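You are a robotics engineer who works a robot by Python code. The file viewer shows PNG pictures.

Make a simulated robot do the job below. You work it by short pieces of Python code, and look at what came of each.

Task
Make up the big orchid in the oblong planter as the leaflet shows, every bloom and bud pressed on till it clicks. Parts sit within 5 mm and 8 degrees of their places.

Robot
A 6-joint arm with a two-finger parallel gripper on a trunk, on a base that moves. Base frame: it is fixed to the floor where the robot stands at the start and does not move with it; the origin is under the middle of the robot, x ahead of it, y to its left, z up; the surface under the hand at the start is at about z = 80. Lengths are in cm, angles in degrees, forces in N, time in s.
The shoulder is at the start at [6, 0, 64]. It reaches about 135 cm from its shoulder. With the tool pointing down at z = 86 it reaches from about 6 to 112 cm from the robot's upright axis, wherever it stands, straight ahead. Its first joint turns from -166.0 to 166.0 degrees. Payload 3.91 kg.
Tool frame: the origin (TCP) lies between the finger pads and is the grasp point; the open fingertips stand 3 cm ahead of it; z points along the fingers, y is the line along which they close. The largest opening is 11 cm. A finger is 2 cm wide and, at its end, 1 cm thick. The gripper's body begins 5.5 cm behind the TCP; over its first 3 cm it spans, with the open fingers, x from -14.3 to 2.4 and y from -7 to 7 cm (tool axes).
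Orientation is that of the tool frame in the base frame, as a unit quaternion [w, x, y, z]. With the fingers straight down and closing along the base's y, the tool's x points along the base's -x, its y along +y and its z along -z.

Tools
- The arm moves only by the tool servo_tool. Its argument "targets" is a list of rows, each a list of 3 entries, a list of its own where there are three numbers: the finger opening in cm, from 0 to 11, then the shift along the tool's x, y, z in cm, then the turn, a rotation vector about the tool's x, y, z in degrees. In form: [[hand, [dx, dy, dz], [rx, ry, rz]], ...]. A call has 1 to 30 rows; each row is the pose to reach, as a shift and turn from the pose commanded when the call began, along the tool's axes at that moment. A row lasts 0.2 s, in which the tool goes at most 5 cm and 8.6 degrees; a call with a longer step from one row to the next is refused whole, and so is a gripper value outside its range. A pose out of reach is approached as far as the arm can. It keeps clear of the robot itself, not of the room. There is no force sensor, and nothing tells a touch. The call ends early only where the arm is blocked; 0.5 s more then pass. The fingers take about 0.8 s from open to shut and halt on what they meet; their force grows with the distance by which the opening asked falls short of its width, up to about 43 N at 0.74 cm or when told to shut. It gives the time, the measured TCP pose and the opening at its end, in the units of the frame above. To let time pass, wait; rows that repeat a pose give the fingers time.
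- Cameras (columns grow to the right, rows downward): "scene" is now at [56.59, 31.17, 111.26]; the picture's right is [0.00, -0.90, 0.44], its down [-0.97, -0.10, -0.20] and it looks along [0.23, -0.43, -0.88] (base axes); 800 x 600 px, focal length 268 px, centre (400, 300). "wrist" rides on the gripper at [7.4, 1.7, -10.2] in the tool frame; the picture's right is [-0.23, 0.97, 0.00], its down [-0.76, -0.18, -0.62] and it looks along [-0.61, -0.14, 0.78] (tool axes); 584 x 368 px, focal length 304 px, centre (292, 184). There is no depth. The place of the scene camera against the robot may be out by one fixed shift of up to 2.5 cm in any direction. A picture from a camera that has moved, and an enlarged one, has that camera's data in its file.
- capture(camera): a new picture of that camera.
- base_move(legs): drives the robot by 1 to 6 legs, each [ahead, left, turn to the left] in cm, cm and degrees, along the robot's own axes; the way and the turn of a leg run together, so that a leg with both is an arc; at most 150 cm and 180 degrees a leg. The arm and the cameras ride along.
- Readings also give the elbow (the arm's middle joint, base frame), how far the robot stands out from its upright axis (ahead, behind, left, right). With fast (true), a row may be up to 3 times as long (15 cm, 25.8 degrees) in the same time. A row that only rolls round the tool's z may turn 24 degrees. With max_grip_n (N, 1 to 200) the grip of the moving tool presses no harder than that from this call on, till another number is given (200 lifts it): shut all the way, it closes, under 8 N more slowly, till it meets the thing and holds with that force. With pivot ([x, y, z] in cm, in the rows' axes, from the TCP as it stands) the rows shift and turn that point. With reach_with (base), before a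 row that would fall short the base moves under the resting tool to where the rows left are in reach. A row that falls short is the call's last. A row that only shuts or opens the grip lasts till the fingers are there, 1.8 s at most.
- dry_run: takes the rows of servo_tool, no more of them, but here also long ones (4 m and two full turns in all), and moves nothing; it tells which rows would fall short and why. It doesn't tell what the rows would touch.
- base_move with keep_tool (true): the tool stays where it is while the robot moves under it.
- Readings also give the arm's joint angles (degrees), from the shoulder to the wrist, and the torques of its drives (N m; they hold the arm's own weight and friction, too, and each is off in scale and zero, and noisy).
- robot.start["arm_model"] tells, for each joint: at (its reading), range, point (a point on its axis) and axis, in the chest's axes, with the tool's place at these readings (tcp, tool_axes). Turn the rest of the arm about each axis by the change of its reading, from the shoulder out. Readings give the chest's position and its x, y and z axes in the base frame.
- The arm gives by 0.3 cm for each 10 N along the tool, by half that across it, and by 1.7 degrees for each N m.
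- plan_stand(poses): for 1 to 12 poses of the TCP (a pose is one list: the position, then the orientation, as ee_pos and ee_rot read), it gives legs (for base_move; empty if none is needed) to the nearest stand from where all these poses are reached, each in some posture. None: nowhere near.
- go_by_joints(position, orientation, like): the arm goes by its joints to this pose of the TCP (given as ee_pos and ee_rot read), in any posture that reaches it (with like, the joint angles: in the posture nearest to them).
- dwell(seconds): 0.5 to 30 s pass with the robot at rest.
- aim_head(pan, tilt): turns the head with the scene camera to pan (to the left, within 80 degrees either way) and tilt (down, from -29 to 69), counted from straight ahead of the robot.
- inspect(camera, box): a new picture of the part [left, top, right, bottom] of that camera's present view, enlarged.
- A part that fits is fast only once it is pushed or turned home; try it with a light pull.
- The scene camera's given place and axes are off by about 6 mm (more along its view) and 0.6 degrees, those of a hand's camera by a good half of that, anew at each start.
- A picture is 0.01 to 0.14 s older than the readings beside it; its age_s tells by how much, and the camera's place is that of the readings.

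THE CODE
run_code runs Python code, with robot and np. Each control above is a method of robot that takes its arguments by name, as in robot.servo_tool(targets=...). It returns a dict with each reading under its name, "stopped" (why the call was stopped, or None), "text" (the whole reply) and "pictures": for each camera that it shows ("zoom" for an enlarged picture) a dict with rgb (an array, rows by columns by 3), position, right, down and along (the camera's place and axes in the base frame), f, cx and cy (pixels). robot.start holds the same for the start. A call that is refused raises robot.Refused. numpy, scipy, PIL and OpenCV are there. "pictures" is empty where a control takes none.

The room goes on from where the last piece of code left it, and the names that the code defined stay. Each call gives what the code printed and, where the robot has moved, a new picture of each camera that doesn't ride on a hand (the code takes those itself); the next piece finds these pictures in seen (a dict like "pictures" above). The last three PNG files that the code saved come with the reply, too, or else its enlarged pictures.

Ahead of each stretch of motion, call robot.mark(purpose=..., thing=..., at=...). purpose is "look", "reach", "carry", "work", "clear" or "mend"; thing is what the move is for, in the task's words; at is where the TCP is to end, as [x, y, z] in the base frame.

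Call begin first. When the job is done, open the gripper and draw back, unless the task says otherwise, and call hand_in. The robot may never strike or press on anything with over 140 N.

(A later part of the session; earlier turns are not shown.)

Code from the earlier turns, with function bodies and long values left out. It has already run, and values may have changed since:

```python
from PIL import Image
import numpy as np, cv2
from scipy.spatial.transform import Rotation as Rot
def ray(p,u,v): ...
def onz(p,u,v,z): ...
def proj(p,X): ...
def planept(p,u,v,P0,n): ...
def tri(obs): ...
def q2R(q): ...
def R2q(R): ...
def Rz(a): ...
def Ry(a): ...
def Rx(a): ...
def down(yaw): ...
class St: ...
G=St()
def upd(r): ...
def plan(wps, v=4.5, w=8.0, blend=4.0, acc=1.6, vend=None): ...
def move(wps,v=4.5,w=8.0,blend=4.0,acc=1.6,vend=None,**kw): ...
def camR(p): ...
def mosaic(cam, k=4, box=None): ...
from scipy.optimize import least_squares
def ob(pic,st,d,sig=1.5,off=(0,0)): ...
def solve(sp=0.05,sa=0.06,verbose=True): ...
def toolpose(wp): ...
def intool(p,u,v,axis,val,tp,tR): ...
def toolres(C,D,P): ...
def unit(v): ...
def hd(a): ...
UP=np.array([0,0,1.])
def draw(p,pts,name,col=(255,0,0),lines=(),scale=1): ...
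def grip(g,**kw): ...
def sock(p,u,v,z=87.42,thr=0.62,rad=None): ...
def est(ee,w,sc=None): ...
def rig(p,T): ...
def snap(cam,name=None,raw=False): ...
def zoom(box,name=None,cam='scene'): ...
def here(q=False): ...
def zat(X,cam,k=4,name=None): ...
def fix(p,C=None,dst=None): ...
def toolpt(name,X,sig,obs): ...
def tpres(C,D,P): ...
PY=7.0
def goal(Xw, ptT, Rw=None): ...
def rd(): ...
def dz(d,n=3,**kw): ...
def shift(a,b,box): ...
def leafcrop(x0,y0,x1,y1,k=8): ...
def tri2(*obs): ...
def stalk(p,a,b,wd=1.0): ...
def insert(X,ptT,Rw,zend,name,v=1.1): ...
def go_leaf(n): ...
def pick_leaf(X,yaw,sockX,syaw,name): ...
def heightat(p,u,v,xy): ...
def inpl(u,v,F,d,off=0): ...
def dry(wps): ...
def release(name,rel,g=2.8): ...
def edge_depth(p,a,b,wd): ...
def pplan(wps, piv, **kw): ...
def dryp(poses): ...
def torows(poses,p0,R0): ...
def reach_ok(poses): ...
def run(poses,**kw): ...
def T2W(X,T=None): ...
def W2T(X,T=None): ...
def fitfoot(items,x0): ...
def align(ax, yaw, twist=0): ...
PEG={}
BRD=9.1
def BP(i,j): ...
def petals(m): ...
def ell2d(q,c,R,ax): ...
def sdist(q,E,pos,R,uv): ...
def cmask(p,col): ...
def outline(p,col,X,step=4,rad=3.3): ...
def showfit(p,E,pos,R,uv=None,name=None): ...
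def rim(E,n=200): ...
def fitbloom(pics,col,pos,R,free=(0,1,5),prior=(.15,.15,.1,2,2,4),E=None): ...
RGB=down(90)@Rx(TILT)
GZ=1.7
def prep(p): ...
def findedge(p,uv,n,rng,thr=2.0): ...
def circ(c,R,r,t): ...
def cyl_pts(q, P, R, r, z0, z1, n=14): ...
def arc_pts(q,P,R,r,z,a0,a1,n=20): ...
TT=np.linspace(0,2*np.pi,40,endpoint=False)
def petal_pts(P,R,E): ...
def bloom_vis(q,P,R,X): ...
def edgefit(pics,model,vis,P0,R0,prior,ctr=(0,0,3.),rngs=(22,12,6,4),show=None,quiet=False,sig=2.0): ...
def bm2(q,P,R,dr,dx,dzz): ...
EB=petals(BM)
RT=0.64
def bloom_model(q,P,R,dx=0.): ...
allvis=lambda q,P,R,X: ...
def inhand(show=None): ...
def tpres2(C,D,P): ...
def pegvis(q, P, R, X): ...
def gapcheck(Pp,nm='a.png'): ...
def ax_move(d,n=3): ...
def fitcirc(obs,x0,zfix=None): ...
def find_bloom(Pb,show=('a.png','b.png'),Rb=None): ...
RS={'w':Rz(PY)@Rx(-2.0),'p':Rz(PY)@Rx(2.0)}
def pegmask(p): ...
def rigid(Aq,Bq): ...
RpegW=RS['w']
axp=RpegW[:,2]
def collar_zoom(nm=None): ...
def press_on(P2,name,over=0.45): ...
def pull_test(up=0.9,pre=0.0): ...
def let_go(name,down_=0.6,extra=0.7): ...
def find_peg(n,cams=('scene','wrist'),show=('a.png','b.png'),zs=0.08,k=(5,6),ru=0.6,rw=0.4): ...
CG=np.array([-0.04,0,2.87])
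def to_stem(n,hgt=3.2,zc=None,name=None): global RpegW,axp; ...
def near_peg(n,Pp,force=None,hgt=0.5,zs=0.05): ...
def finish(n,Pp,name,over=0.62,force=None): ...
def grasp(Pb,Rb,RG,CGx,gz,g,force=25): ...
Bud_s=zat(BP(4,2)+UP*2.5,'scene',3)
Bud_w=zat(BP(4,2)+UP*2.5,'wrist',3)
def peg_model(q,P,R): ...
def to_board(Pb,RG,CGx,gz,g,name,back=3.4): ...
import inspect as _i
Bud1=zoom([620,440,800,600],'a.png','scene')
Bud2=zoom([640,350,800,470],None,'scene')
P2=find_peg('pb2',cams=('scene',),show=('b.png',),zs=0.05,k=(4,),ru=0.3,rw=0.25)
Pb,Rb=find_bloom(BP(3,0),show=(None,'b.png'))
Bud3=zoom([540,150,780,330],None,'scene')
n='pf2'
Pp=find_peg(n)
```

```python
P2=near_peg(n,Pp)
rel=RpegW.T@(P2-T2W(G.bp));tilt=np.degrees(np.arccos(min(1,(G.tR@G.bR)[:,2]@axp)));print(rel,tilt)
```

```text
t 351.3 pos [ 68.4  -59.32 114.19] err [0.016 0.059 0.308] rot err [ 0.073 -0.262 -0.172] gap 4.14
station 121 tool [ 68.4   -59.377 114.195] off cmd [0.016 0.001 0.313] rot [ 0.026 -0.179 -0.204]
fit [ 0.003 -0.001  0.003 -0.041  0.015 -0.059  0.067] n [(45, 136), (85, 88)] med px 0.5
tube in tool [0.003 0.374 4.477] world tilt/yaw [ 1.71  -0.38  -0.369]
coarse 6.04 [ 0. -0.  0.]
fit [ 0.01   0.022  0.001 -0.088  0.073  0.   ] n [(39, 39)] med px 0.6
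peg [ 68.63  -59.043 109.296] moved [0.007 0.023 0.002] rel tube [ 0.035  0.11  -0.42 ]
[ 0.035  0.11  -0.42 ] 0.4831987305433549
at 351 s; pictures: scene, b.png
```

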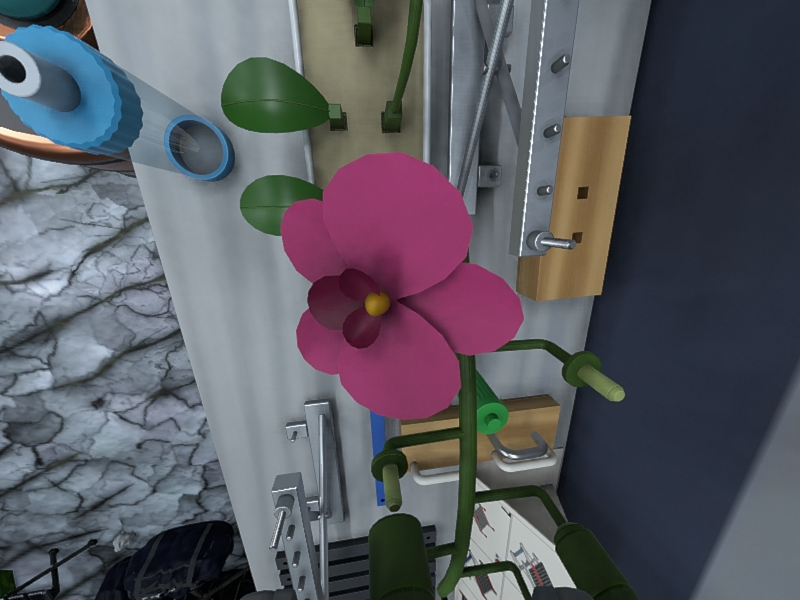

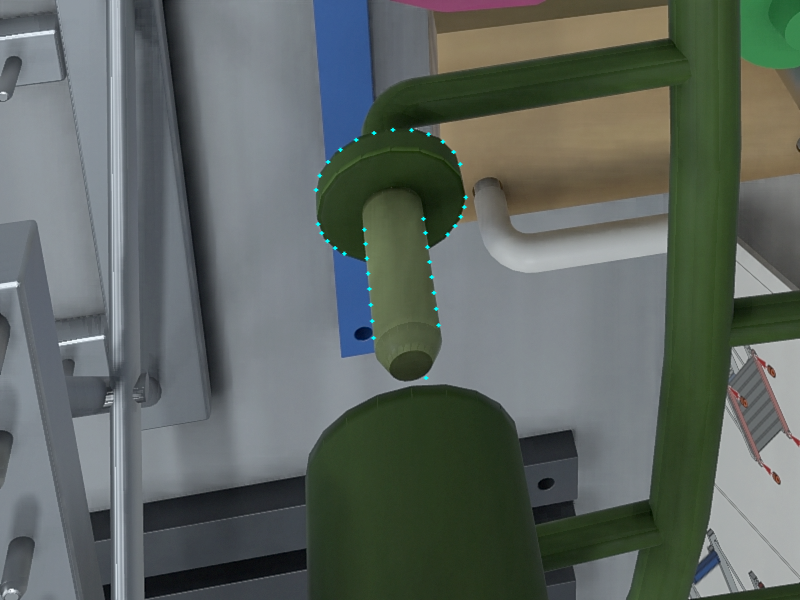

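```python
press_on(P2,'pink bloom',0.75);G.Sp=G.S;print('mouth pressed',T2W(G.bp));pull_test(1.15);print('mouth pulled',T2W(G.bp))
```

```text
t 353.1 pos [ 68.11 -59.32 112.54] err [-0.285 -0.134  0.943] rot err [-0.164 -0.358 -0.19 ] gap 4.14
press: give 0.67  elbow torque change 11.2 rot [-0.05  -0.26  -0.197] lat [-0.287 -0.066]
fit [ 0.006  0.003 -0.004 -0.034  0.101  0.107  0.064] n [(45, 136), (88, 88)] med px 0.5
tube in tool [0.002 0.374 4.481] world tilt/yaw [ 1.59  -0.352 -0.252]
mouth pressed [ 68.326 -59.051 108.094]
t 354.3 pos [ 68.31 -59.11 112.98] err [-0.09   0.116  0.233] rot err [ 0.122  0.149 -0.081] gap 4.14
pull: give -0.12  elbow torque change -1.7
mouth pulled [ 68.594 -58.994 108.45 ]
at 354 s; pictures: scene, a.png
```

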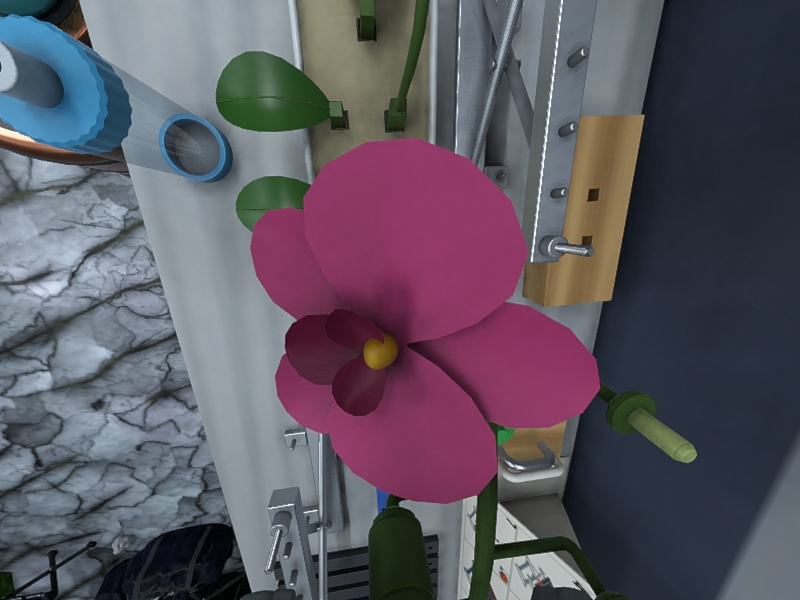

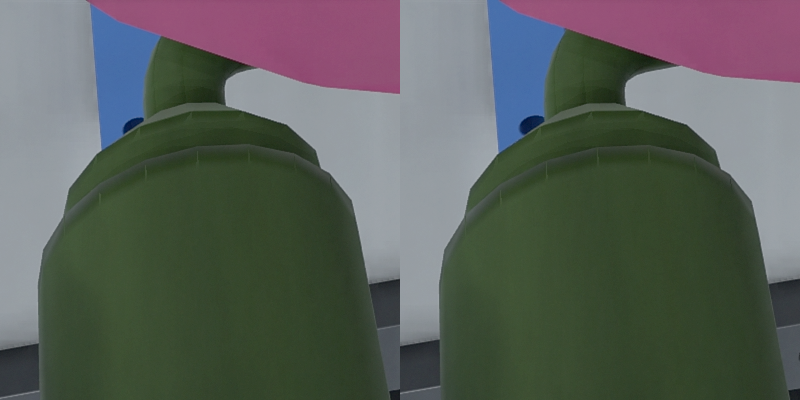

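```python
let_go('pink bloom',0.4)
to_board(BP(3,1),RGB,CG,GZ,4.8,'pink bloom'); Pb,Rb=find_bloom(BP(3,1),show=(None,'b.png'))
print(Pb,BP(3,1))
```

```text
t 355.0 pos [ 68.46 -59.3  112.66] err [ 0.062 -0.088  0.313] rot err [0.355 0.238 0.022] gap 4.14
t 355.7 pos [ 68.45 -59.31 112.68] err [ 0.052 -0.095  0.233] rot err [ 0.386 -0.246  0.01 ] gap 4.83
29 every row is in reach
t 362.7 pos [68.59 41.65 88.65] err [0.027 0.192 0.057] rot err [ 0.025  0.07  -0.137] gap 4.83
station 124 tool [68.592 41.604 88.779] off cmd [0.029 0.146 0.186] rot [ 0.062  0.101 -0.105]
fit [ 0.064  0.052 -0.08  -0.16  -0.119  0.055  0.066] n [(118, 120), (88, 88)] med px 0.6
[69.59  41.808 81.07 ] [69.527 41.754 81.15 ]
at 363 s; pictures: scene, b.png
```

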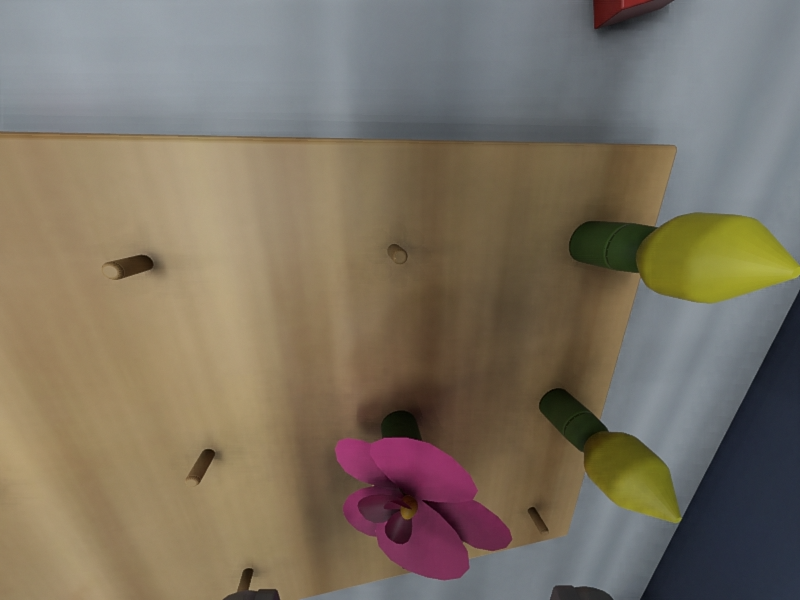

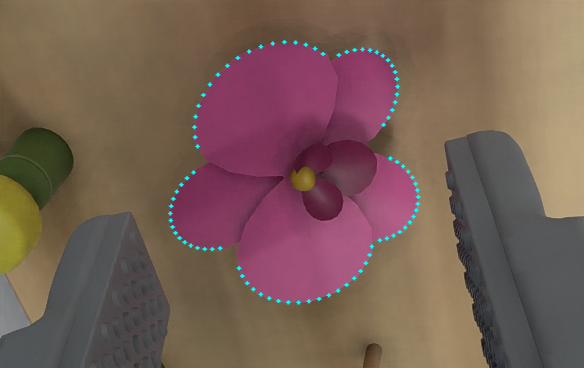

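```python
Bud4=zoom([530,370,730,540],'a.png','scene'); Bud5=zoom([560,165,800,345],'b.png','scene'); Bud6=zat(BP(4,1)+UP*3,'wrist',2,'c.png')
print(CG,GZ,RGB)
for z in (Bud1,Bud2,Bud3,Bud4,Bud5,Bud6,Bud_s,Bud_w):
    q=fix(z);print(q['cam'],q['position'],z['rgb'].shape,q['f'])
```

```text
[-0.04  0.    2.87] 1.7 [[-0.    -0.985  0.174]
 [-1.     0.    -0.   ]
 [ 0.    -0.174 -0.985]]
scene [60.124 53.933 88.911] (600, 800, 3) 1005.1422847779843
scene [60.124 53.933 88.911] (600, 800, 3) 1340.2896973489385
scene [68.608 42.58  88.948] (600, 800, 3) 893.4598086915416
scene [67.326 48.909 88.514] (600, 800, 3) 946.0515566069122
scene [67.326 48.909 88.514] (600, 800, 3) 893.4598086915416
wrist [66.299 34.067 98.077] (368, 584, 3) 607.515419895648
scene [66.519 55.181 88.703] (600, 800, 3) 803.1739752931013
wrist [65.517 40.335 98.261] (368, 584, 3) 914.371678381933
at 363 s; pictures: a.png, b.png, c.png
```

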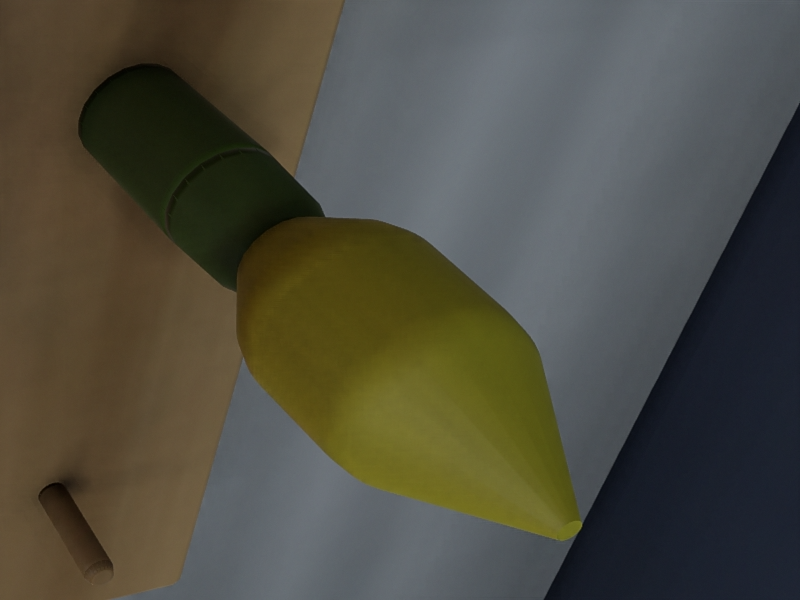

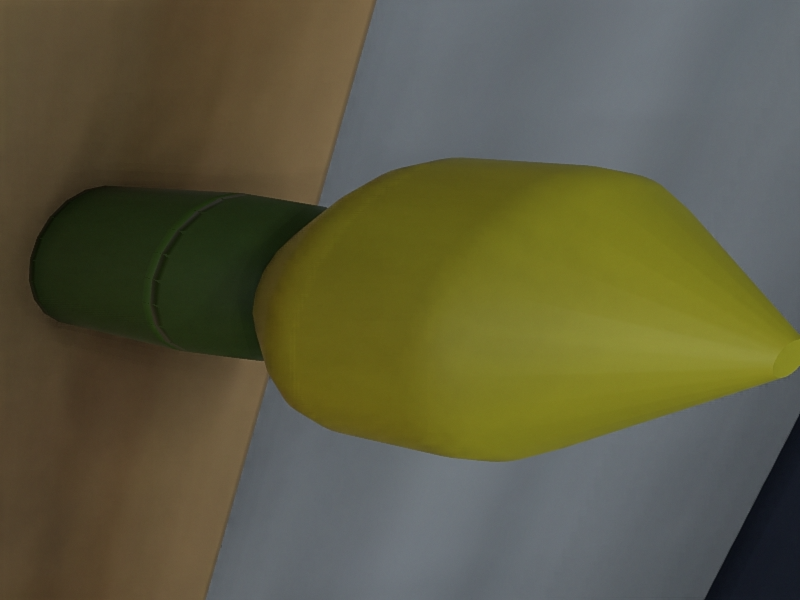

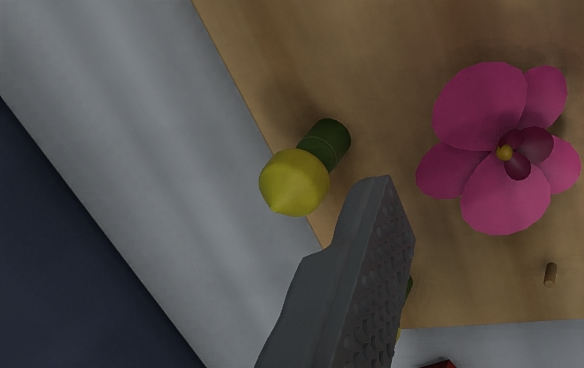

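```python
def ymask(p):
    h=cv2.cvtColor(cv2.GaussianBlur(p['rgb'],(0,0),1.2),cv2.COLOR_RGB2HSV).astype(int)
    return ((h[...,0]>17)&(h[...,0]<36)&(h[...,1]>150)&(h[...,2]>35)).astype(np.uint8)
def ycont(p,X):
    m=cv2.morphologyEx(ymask(p),cv2.MORPH_OPEN,np.ones((5,5),np.uint8));n_,lab=cv2.connectedComponents(m)
    u,v=np.clip(proj(fix(p),X),0,[m.shape[1]-1,m.shape[0]-1]).astype(int);l=lab[v,u]
    if l==0: return None
    c=max(cv2.findContours((lab==l).astype(np.uint8),cv2.RETR_EXTERNAL,cv2.CHAIN_APPROX_NONE)[0],key=len)[:,0].astype(float)+.5
    ok=(c[:,0]>3)&(c[:,0]<m.shape[1]-3)&(c[:,1]>3)&(c[:,1]<m.shape[0]-3);return c[ok][::6]
from scipy.spatial import ConvexHull
T48=np.linspace(0,2*np.pi,48,endpoint=False)
def hulld(q,P,R,prof,uv):
    X=np.vstack([circ(P+z*R[:,2],R,r,T48) for z,r in prof]);E=ConvexHull(proj(q,X)).equations
    return (uv@E[:,:2].T+E[:,2]).max(1)
obsB=[(Bud1,0),(Bud3,0),(Bud4,0),(Bud6,0),(Bud2,1),(Bud5,1),(Bud_s,1),(Bud_w,1)]
B0=[BP(4,1)+[0.07,0.06,-0.08],BP(4,2)+[0.07,0.06,-0.08]]
cs=[ycont(p,B0[k]+UP*4) for p,k in obsB];print([None if c is None else len(c) for c in cs])
def fB(x):
    prof=x[:8].reshape(4,2);r=[(x[8:]-0)/0.1]
    for (p,k),c in zip(obsB,cs):
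        if c is not None: r.append(hulld(fix(p),B0[k]+x[8+3*k:11+3*k],np.eye(3),prof,c)/2)
    r.append([(x[10])/0.01,(x[13])/0.01])
    return np.concatenate(r)
x=least_squares(fB,np.r_[2.6,0.6,3.3,1.0,4.3,0.95,5.5,0.1,np.zeros(6)],loss='soft_l1').x
print(x[:8].reshape(4,2),x[8:],np.median(np.abs(fB(x)))*2)
PROF=x[:8].reshape(4,2).copy();BUDP=[B0[0]+x[8:11],B0[1]+x[11:14]]
for (p,k),nm in zip([obsB[0],obsB[2],obsB[5]],'abc'):
    im=np.clip(255*(p['rgb']/255.)**0.7,0,255).astype(np.uint8);q=fix(p)
    for z,r in list(PROF)+[(0,.64),(1.6,.64),(2.6,.64)]:
        for a,b in proj(q,circ(BUDP[k]+z*UP,np.eye(3),r,T48)): cv2.circle(im,(int(a),int(b)),1,(0,255,255),-1)
    Image.fromarray(im).save(nm+'.png')
```

```text
[134, 187, 156, 32, 159, 200, 128, 49]
[[2.251 0.966]
 [3.34  0.391]
 [4.101 0.016]
 [5.404 0.   ]] [-0.02  -0.025  0.214 -0.154 -0.043  0.264] 12.971995034600894
at 363 s; pictures: a.png, b.png, c.png
```

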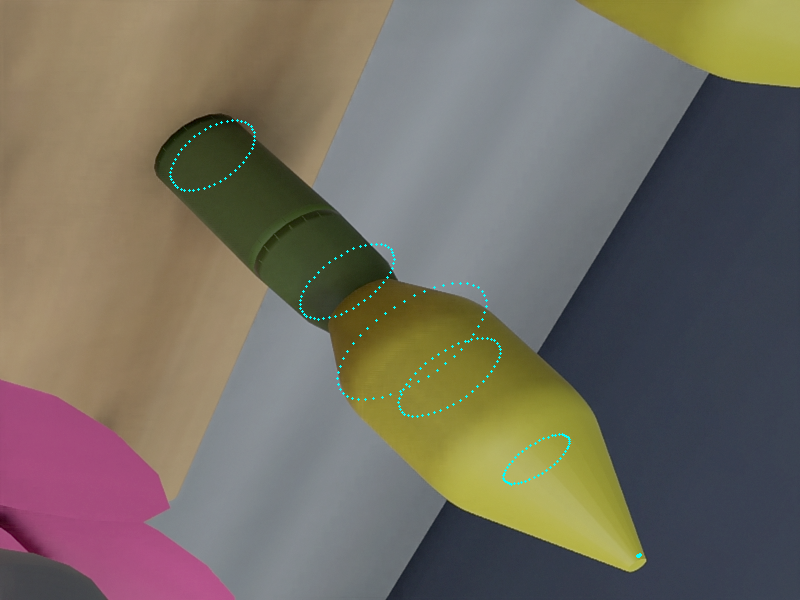

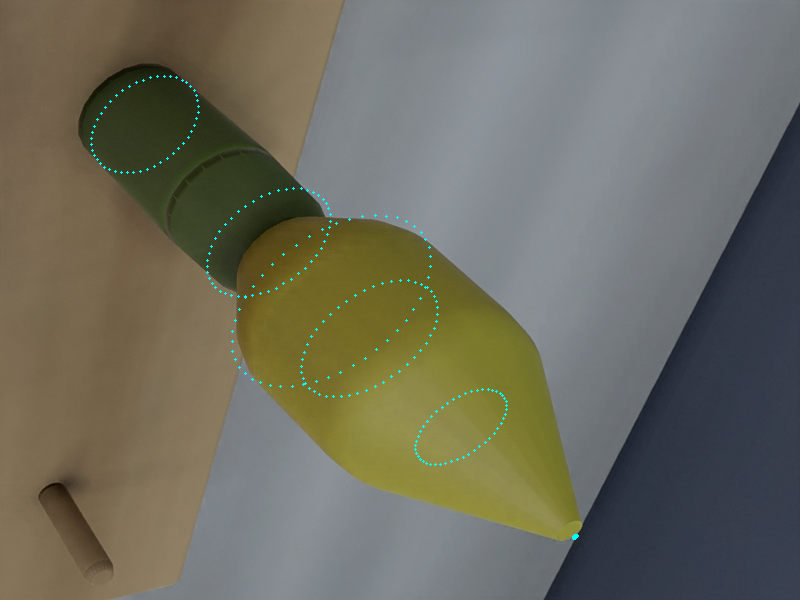

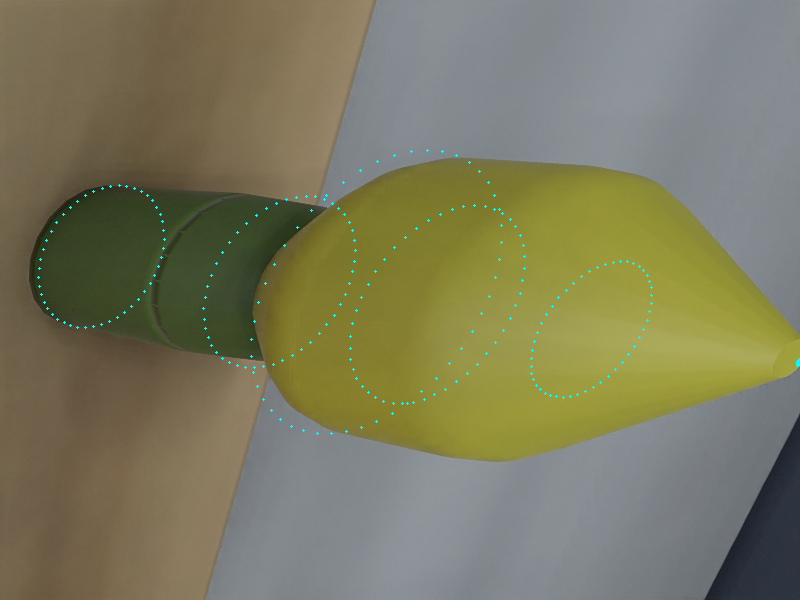

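```python
def frus_pts(q,P,R,z0,r0,z1,r1,n=8):
    c=R.T@(q['position']-P);a=np.arctan2(c[1],c[0]);k=(r1-r0)/(z1-z0)
    b=np.arccos(np.clip((r0+k*(c[2]-z0))/np.hypot(c[0],c[1]),-1,1));f=np.linspace(0.12,0.88,n)[:,None];X=[];T=[]
    for s in(1,-1):
        A=circ(P+z0*R[:,2],R,r0,np.array([a+s*b]));B=circ(P+z1*R[:,2],R,r1,np.array([a+s*b]))
        X.append(A+f*(B-A));T.append(np.tile((B-A)/np.linalg.norm(B-A),(n,1)))
    return np.vstack(X),np.vstack(T)
PROF=np.array([[2.15,0.58],[2.75,0.93],[4.0,0.95],[5.5,0.09]])
T36=np.linspace(0,2*np.pi,36,endpoint=False)
def bud_model(q,P,R,*dp):
    pr=PROF+(np.reshape(dp,(4,2)) if len(dp) else 0)
    parts=[cyl_pts(q,P,R,RT,0.08,1.1,12),arc_pts(q,P,R,RT,0,-75,75)]+[frus_pts(q,P,R,*pr[i],*pr[i+1]) for i in range(3)]+[arc_pts(q,P,R,r,z,0,350,36) for z,r in pr]
    return np.vstack([a for a,b in parts]),np.vstack([b for a,b in parts])
def bud_vis(q,P,R,X):
    uv=proj(q,X);d=hulld(q,P,R,PROF,uv);v=d>-0.35;v[:44]=d[:44]>5
    v[44:]&=hulld(q,P,R,[(0,RT+.03),(2.1,RT+.03)],uv[44:])>0
    return v&((X-q['position'])@q['along']>1.5)
for it in range(2):
  for k in (0,1):
    pics=[p for p,kk in obsB if kk==k]
    P,R,d=edgefit(pics,bud_model,bud_vis,B0[k],np.eye(3),(.15,.15,.06,.3,.3,.01)+(.2,.1)*4,rngs=(26,16,8,4),show=['a.png',None,'b.png',None] if k==0 else [None,'c.png',None,None])
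    PROF=PROF+d[6:].reshape(4,2);BUDP[k]=P;print(P,PROF.round(2).tolist())
```

```text
fit [-0.021 -0.031  0.04   0.078  0.061  0.    -0.13   0.047 -0.232 -0.006  0.     0.003  0.     0.   ] n [(26, 96), (59, 88), (60, 90), (55, 81)] med px 0.8
[75.695 42.768 81.11 ] [[2.02, 0.63], [2.52, 0.92], [4.0, 0.95], [5.5, 0.09]]
fit [-0.091 -0.077  0.07  -0.027 -0.166 -0.    -0.002  0.001 -0.017 -0.012  0.     0.     0.     0.   ] n [(49, 78), (38, 77), (48, 77), (53, 78)] med px 1.1
[74.656 48.838 81.14 ] [[2.02, 0.63], [2.5, 0.91], [4.0, 0.95], [5.5, 0.09]]
fit [-0.021 -0.029  0.04   0.035  0.056  0.     0.    -0.     0.096  0.018  0.115 -0.075 -0.344  1.458] n [(18, 98), (49, 97), (50, 98), (66, 93)] med px 0.7
[75.695 42.768 81.11 ] [[2.02, 0.63], [2.6, 0.93], [4.12, 0.88], [5.16, 1.55]]
fit [-0.093 -0.069  0.07  -0.182 -0.173  0.     0.058 -0.018 -0.116 -0.035 -0.     0.    -0.622  0.203] n [(56, 76), (44, 68), (56, 70), (56, 66)] med px 1.1
[74.655 48.838 81.14 ] [[2.08, 0.61], [2.48, 0.89], [4.12, 0.88], [4.53, 1.75]]
at 363 s; pictures: a.png, b.png, c.png
```

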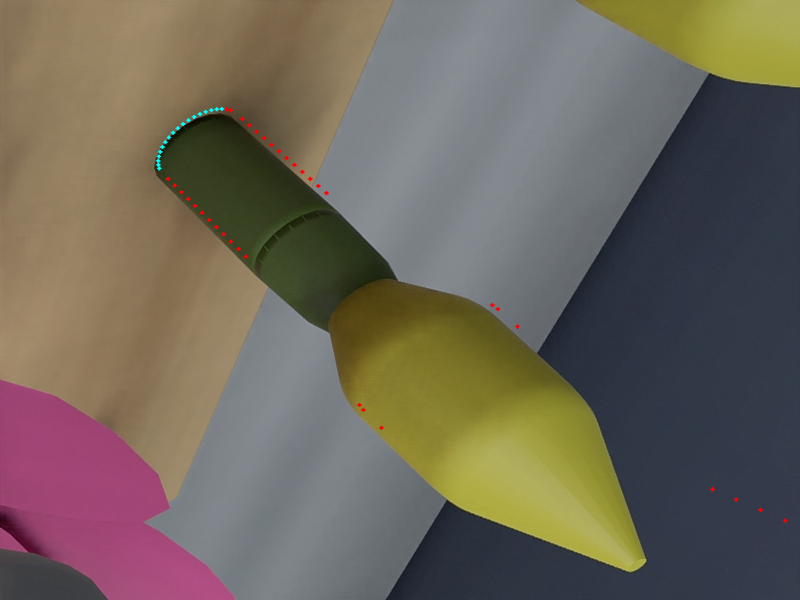

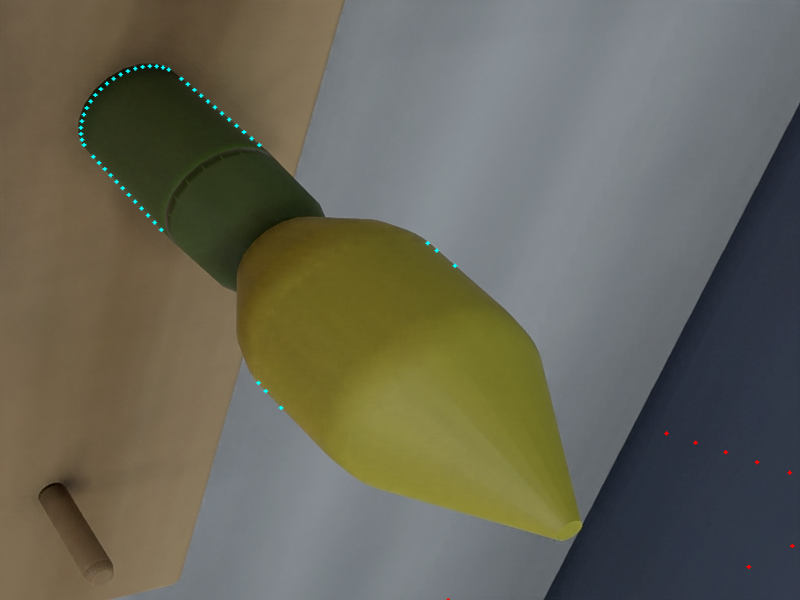

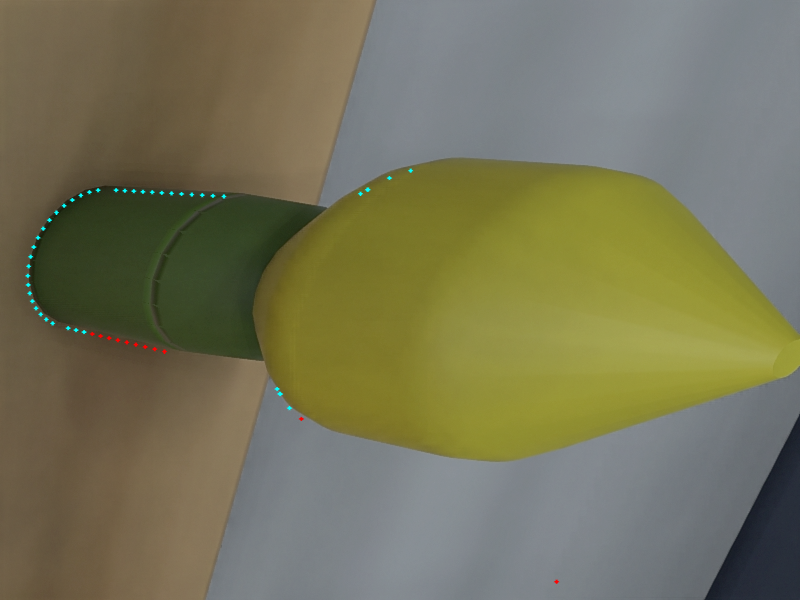

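```python
PROF=np.array([[2.0,0.6],[2.5,0.9],[3.3,0.85],[4.3,0.08]])
for it in range(2):
  out=[]
  for p,k,nm in [(Bud1,0,'a.png'),(Bud4,0,'b.png'),(Bud3,0,None),(Bud5,1,'c.png')]:
    P,R,d=edgefit([p],bud_model,bud_vis,BUDP[k],np.eye(3),(.15,.15,.01,.1,.1,.01)+(.15,.07)*4,rngs=(30,16,8,4),show=[nm],quiet=it==0)
    out.append(d[6:].reshape(4,2))
  PROF=PROF+np.median(out,0);print(PROF.round(3).tolist())
```

```text
[[1.986, 0.604], [2.542, 0.938], [3.382, 0.88], [4.273, 0.09]]
fit [-0.017 -0.086  0.001  0.005 -0.006 -0.     0.     0.    -0.006 -0.005  0.041  0.006  0.029  0.015] n [(120, 121)] med px 0.1
fit [-0.039  0.033 -0.002 -0.014  0.009  0.     0.007 -0.002 -0.013 -0.007  0.003  0.007  0.     0.   ] n [(73, 75)] med px 0.4
fit [ 0.007 -0.003 -0.    -0.013 -0.003 -0.    -0.028  0.012  0.066 -0.001  0.001  0.004 -0.002  0.019] n [(105, 109)] med px 0.5
fit [ 0.009  0.041 -0.005 -0.019 -0.    -0.     0.02  -0.006 -0.11  -0.053  0.     0.     0.     0.   ] n [(56, 56)] med px 0.4
[[1.99, 0.603], [2.533, 0.932], [3.384, 0.885], [4.273, 0.097]]
at 363 s; pictures: a.png, b.png, c.png
```

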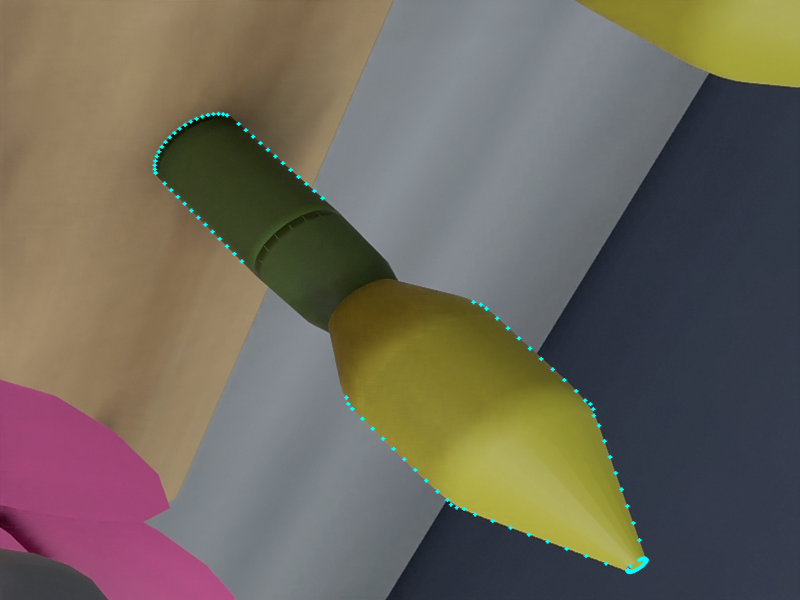

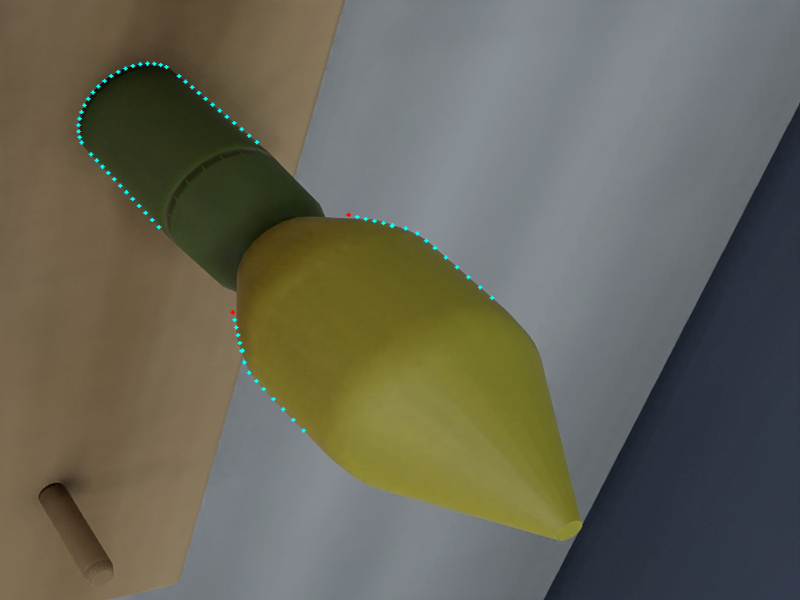

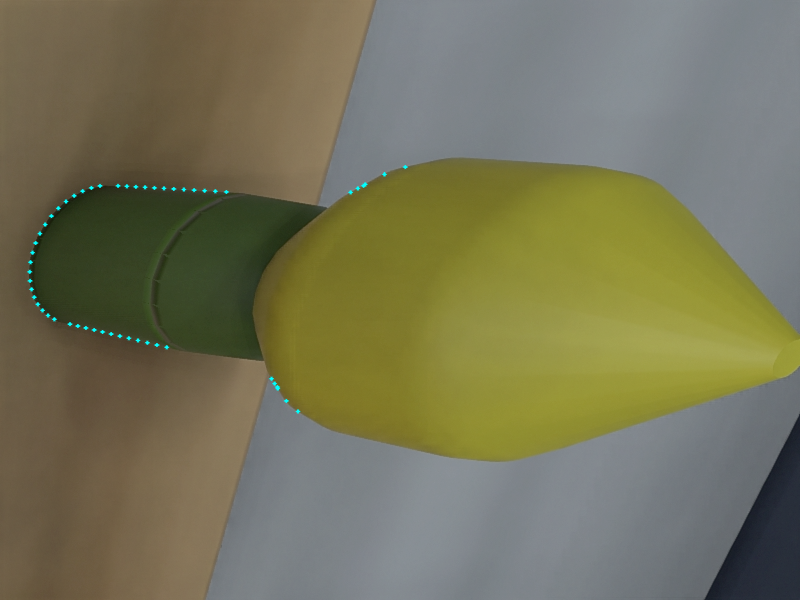

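```python
PROF=np.array([[1.99,0.603],[2.53,0.932],[3.41,0.888],[4.29,0.1]])
n='pb1'
grasp(Pb,Rb,RGB,CG,GZ,4.75); to_stem(n,hgt=3.0,zc=119,name='pink bloom'); inhand(); Pp=find_peg(n)
```

```text
t 364.0 pos [69.19 41.79 85.6 ] err [-0.051  0.148  0.414] rot err [ 0.087  0.171 -0.298] gap 4.83
before closing [ 0.046 -0.032  1.659]
t 365.3 pos [69.17 41.82 85.63] err [-0.071  0.178  0.444] rot err [ 0.2   -0.225 -0.293] gap 4.16
grip centre in tool [ 0.021 -0.061  1.767] gap 4.16
29 every row is in reach
t 372.3 pos [ 73.33 -55.82 117.13] err [-0.063  0.004  0.387] rot err [ 0.05   0.173 -0.121] gap 4.16
station 127 tool [ 73.356 -55.781 117.088] off cmd [-0.037  0.043  0.345] rot [ 0.012  0.123 -0.184]
fit [-0.138 -0.021  0.107 -0.279 -2.976 -0.806  0.073] n [(44, 135), (88, 88)] med px 0.5
tube in tool [0.059 0.375 4.492] world tilt/yaw [ 1.742 -2.844 -1.044]
coarse 11.89 [ 0.15 -0.15  0.1 ]
fit [ 0.006  0.004 -0.033 -1.241  0.145 -0.   ] n [(45, 45), (45, 45)] med px 0.6
peg [ 73.848 -55.605 109.517] moved [ 0.173 -0.125  0.067] rel tube [ 0.086 -0.093 -3.083]
at 372 s; pictures: scene, a.png, b.png
```

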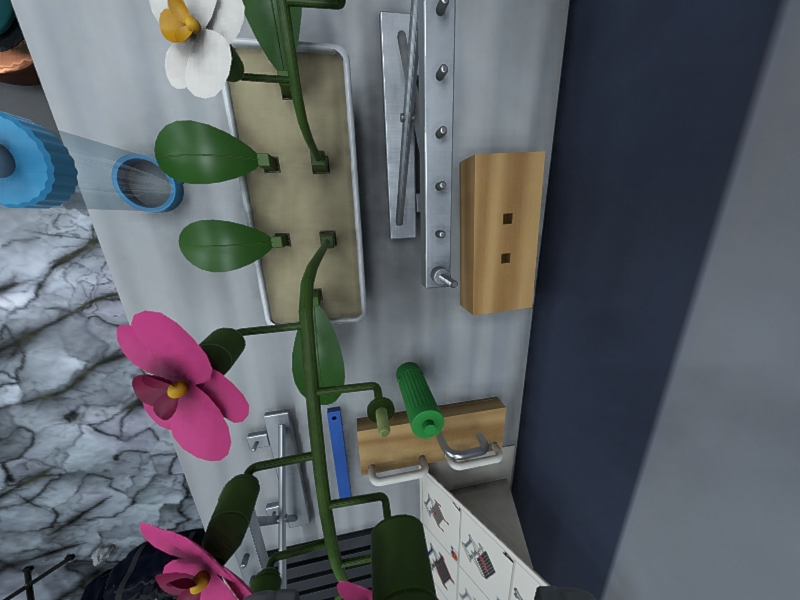

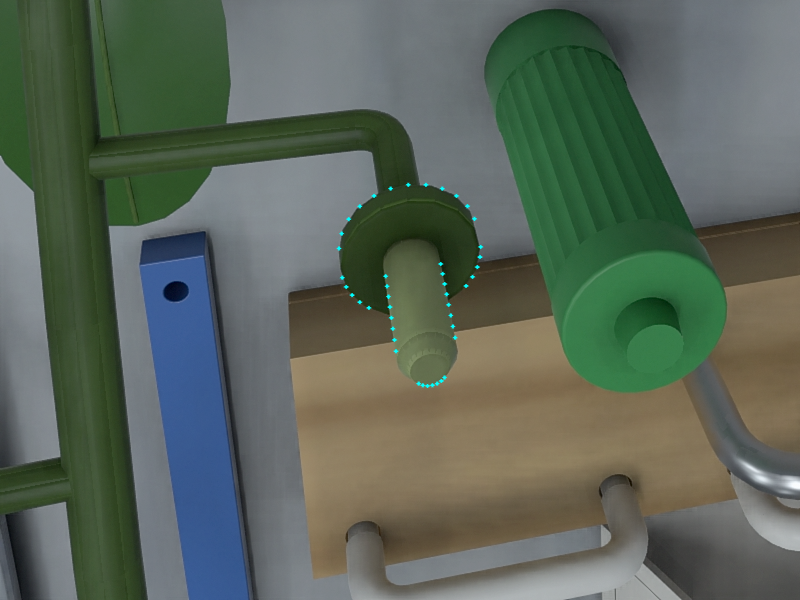

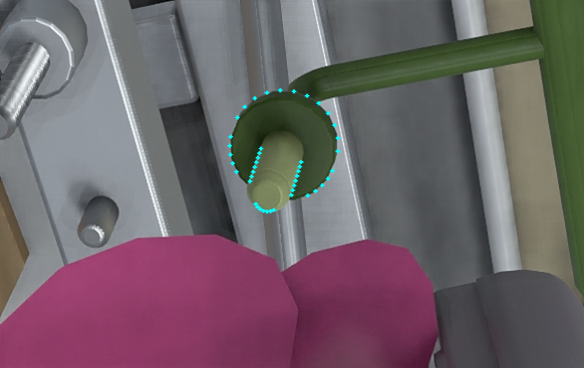

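```python
P2=near_peg(n,Pp)
rel=RpegW.T@(P2-T2W(G.bp));tilt=np.degrees(np.arccos(min(1,(G.tR@G.bR)[:,2]@axp)));print(rel,tilt)
if np.hypot(rel[0],rel[1])<0.25 and -0.85<rel[2]<-0.15 and tilt<2.5:
    press_on(P2,'pink bloom',0.75);G.Sp=G.S;print('mouth pressed',T2W(G.bp));pull_test(1.15);print('mouth pulled',T2W(G.bp))
```

```text
t 373.4 pos [ 73.73 -55.64 114.57] err [0.026 0.174 0.396] rot err [-0.029 -0.008 -0.189] gap 4.16
station 128 tool [ 73.76  -55.68  114.591] off cmd [0.056 0.134 0.417] rot [ 0.039  0.008 -0.168]
fit [ 0.004 -0.003  0.     0.079  0.063  0.045  0.066] n [(44, 136), (88, 88)] med px 0.5
tube in tool [0.058 0.375 4.491] world tilt/yaw [ 2.102 -0.057  0.065]
coarse 6.0 [-0.025 -0.125 -0.1  ]
fit [ 0.007  0.048  0.015 -1.375  0.097 -0.   ] n [(45, 45)] med px 0.5
peg [ 73.84  -55.684 109.434] moved [-0.008 -0.079 -0.083] rel tube [-0.131 -0.165 -0.651]
[-0.131 -0.165 -0.651] 0.11655848031768719
t 375.2 pos [ 73.48 -55.82 112.82] err [-0.104  0.086  1.172] rot err [-0.018 -0.169 -0.193] gap 4.16
press: give 0.72  elbow torque change 13.8 rot [-0.086 -0.149 -0.167] lat [-0.151  0.052]
fit [ 0.004  0.003  0.002  0.001 -0.057  0.049  0.064] n [(44, 136), (88, 88)] med px 0.5
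tube in tool [0.055 0.367 4.49 ] world tilt/yaw [ 1.96  -0.255  0.117]
mouth pressed [ 73.645 -55.707 108.291]
t 376.4 pos [ 73.44 -55.89 113.08] err [-0.149  0.056  0.282] rot err [ 0.129 -0.004 -0.092] gap 4.14
pull: give -0.11  elbow torque change -2.5
mouth pulled [ 73.725 -55.757 108.61 ]
at 376 s; pictures: scene, b.png, a.png
```

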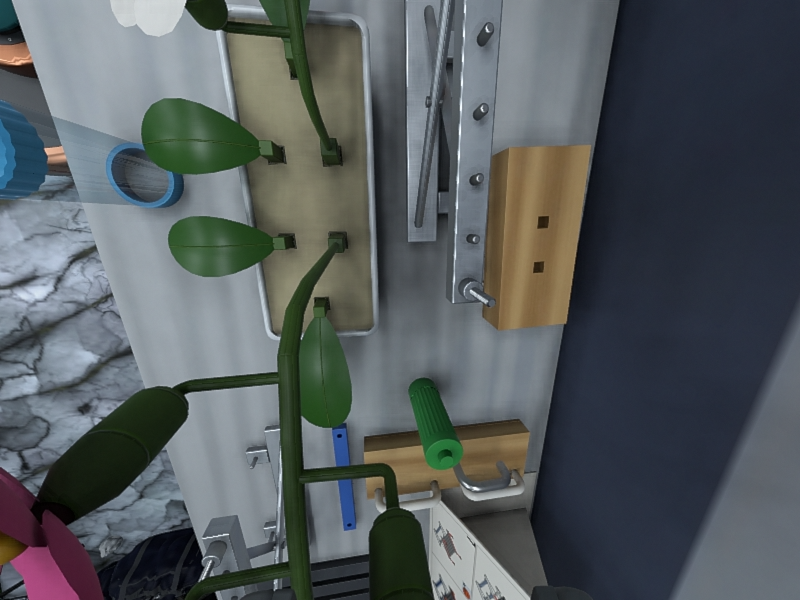

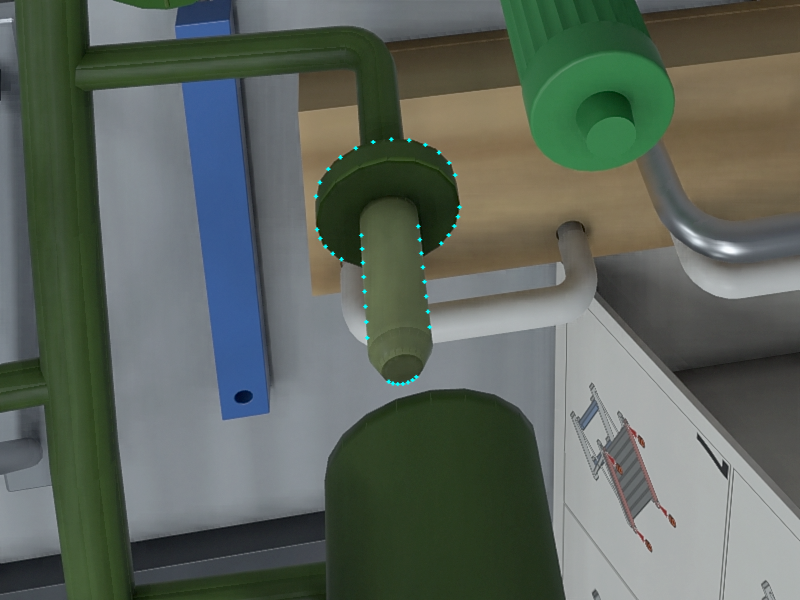

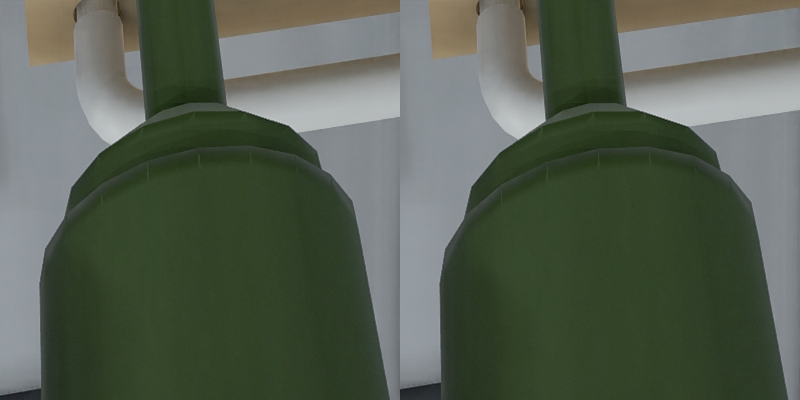

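```python
PEG['pb1']=P2.copy()
print(G.last.keys());print(G.last.get('joint angles'),[ (j['range']) for j in robot.start['arm_model']['joints']] if 'joints' in robot.start['arm_model'] else robot.start['arm_model'])
for k,v in PEG.items(): print(k,v.round(2),(Rz(-PY)@(v-[67.8,-47.5,0])).round(2))
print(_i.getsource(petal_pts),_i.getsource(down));print(EB);print({k:Rot.from_matrix(Rz(-PY)@v).as_rotvec(degrees=True) for k,v in RS.items()})
```

```text
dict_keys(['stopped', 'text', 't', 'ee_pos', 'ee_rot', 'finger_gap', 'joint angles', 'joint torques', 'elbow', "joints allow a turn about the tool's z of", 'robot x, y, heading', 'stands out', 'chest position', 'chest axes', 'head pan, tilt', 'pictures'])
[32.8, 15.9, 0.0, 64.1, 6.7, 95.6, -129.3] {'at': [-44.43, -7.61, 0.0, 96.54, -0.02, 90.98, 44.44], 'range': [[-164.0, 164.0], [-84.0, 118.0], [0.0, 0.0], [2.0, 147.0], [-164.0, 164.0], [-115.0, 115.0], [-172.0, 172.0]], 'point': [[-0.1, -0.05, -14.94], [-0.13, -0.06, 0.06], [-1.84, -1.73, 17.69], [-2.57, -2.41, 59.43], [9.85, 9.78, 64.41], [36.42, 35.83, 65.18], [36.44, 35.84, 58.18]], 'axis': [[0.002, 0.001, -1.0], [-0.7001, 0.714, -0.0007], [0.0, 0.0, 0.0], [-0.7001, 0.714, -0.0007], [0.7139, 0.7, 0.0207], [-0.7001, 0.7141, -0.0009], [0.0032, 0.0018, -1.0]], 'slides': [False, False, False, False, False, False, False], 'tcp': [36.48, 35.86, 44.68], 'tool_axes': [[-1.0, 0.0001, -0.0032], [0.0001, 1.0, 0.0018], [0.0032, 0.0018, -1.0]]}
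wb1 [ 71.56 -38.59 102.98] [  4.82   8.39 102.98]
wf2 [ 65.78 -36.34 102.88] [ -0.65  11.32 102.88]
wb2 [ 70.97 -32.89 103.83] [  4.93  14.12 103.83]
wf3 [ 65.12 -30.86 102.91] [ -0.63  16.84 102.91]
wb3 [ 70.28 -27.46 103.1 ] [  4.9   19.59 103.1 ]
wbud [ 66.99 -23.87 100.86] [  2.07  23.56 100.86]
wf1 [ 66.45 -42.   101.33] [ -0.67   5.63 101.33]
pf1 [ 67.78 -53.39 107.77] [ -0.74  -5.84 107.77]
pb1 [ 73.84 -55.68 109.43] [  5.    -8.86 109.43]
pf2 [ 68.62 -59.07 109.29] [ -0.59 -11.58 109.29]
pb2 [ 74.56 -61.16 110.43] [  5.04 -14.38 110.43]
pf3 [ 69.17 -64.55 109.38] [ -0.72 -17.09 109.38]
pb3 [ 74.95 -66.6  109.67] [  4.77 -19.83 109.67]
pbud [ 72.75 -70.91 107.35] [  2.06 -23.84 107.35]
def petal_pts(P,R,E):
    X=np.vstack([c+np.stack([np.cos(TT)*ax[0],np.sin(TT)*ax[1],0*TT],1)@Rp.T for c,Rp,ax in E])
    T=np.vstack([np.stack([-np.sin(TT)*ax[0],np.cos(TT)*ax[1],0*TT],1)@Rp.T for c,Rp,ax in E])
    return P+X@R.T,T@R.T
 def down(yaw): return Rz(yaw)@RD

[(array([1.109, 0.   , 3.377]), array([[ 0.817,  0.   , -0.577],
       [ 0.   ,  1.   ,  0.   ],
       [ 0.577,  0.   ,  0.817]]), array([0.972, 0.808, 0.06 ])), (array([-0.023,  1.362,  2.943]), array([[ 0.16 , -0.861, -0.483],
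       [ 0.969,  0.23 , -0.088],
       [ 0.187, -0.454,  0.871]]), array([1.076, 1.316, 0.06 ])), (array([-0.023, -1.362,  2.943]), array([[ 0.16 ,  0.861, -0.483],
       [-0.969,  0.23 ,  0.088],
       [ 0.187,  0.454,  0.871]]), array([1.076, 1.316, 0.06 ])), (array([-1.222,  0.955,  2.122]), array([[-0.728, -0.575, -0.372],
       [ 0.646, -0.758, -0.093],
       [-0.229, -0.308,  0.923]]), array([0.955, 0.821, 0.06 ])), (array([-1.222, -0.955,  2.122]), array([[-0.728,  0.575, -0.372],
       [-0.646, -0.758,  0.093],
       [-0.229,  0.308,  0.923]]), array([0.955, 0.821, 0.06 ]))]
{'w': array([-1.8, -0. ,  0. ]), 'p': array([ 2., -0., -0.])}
at 376 s; pictures: none, as the robot has not moved
```

```python
def bloom_cloud(n):
    R=RS[n[0]];P=PEG[n]-R[:,2]*1.14;X=[]
    for c,Rp,ax in EB:
        for s in(1,.6,.2): X.append(c+np.stack([s*np.cos(TT)*ax[0],s*np.sin(TT)*ax[1],0*TT],1)@Rp.T)
    X.append(circ(np.array([-0.5,0,3.7]),np.eye(3),0.8,TT));X+= [circ(np.array([0,0,z]),np.eye(3),0.64,TT) for z in(0,1,2)]
    return P+np.vstack(X)@R.T
CL={s:np.vstack([bloom_cloud(s+k) for k in('f1','f2','f3','b1','b2','b3')]) for s in 'wp'}
def boxd(X,lo,hi): return np.linalg.norm(np.maximum(np.maximum(np.array(lo)-X,X-np.array(hi)),0),axis=1).min()
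def clr(cloud,p,R,g):
    X=(cloud-p)@R;Xa=X.copy();Xa[:,1]=abs(Xa[:,1])
    f=min(boxd(Xa,[-1,g/2,0.2],[1,g/2+1,3]),boxd(Xa,[-1.1,g/2,-5.5],[1.1,g/2+1.5,0.2]))
    h=boxd(X,[-11.8,-3,-12],[-4.5,3,-2]);return f,h
CB=np.array([0,0,2.95])
for n_ in('wbud','pbud'):
    R=RS[n_[0]];C=PEG[n_]-R[:,2]*1.14+R@CB;print(n_)
    for psi in range(-150,151,15):
        Rw=R@down(psi-PY);print(psi,np.round(clr(CL[n_[0]],C-Rw[:,2]*1.7,Rw,2.5),2),end=' | ')
    print()
```

```text
wbud
-150 [0.   1.62] | -135 [0.   1.11] | -120 [0.   0.93] | -105 [0.   0.87] | -90 [0.16 0.28] | -75 [0.83 0.22] | -60 [1.31 0.04] | -45 [1.53 0.04] | -30 [1.19 0.6 ] | -15 [0.75 0.6 ] | 0 [0.22 0.65] | 15 [0.13 1.37] | 30 [0.   2.21] | 45 [0.   3.19] | 60 [0.   4.17] | 75 [0.   5.09] | 90 [0.16 5.92] | 105 [0.83 6.63] | 120 [1.31 7.14] | 135 [1.53 6.68] | 150 [1.19 5.56] | 
pbud
-150 [0.69 4.48] | -135 [1.13 5.65] | -120 [1.48 6.77] | -105 [1.29 7.09] | -90 [0.83 6.61] | -75 [0.17 5.92] | -60 [0.   5.09] | -45 [0.   4.18] | -30 [0.   3.21] | -15 [0.   2.23] | 0 [0.11 1.37] | 15 [0.18 0.59] | 30 [0.69 0.54] | 45 [1.13 0.54] | 60 [1.48 0.  ] | 75 [1.29 0.  ] | 90 [0.83 0.2 ] | 105 [0.17 0.2 ] | 120 [0.   0.92] | 135 [0. 1.] | 150 [0.   1.16] |
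at 376 s; pictures: none, as the robot has not moved
```

```python
def fing_free(q,X):
    g=G.last['finger_gap'];t=np.linspace(0.0,1,120)[None,:,None]
    S=(X[:,None]+(q['position']-X)[:,None]*t-G.tp)@G.tR;x,y,z=abs(S[...,0]),abs(S[...,1]),S[...,2]
    return ~((x<1.2)&(y>g/2-0.12)&(y<g/2+np.where(z>0.4,1.2,1.8))&(z<3.12)&(z>-6)).any(1)
def bud_vis2(q,P,R,X): return bud_vis(q,P,R,X)&fing_free(q,X)
def find_bud(P0,show=('a.png','b.png')):
    a=zat(P0+UP*2,'scene',2.8);b=zat(P0+UP*2.3,'wrist',4)
    P,R,d=edgefit([a,b],bud_model,bud_vis2,P0,Rz(BRD),(.25,.25,.12,1,1,.01),ctr=(0,0,2),rngs=(30,16,8,4),show=list(show))
    return P,R
RGW=down(105);RGP=down(-109)
let_go('pink bloom',0.4)
to_board(BUDP[1],RGW,CB,1.7,3.2,'bud'); Pb,Rb=find_bud(BUDP[1]);print(Pb,BUDP[1])
```

```text
t 377.4 pos [ 73.46 -56.02 112.78] err [-0.127 -0.088  0.382] rot err [ 0.046  0.078 -0.181] gap 4.14
t 378.1 pos [ 73.58 -56.03 112.69] err [-0.007 -0.094  0.192] rot err [ 0.025  0.236 -0.016] gap 4.82
31 every row is in reach
t 386.3 pos [74.7  48.8  89.35] err [0.095 0.112 0.61 ] rot err [-0.159 -0.034 -0.177] gap 3.28
station 131 tool [74.647 48.852 89.387] off cmd [0.042 0.164 0.647] rot [-0.115  0.012 -0.153]
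fit [ 0.094  0.038 -0.056  0.16  -0.042 -0.   ] n [(119, 119), (79, 79)] med px 0.5
[74.742 48.896 81.085] [74.655 48.838 81.14 ]
at 386 s; pictures: scene, a.png, b.png
```

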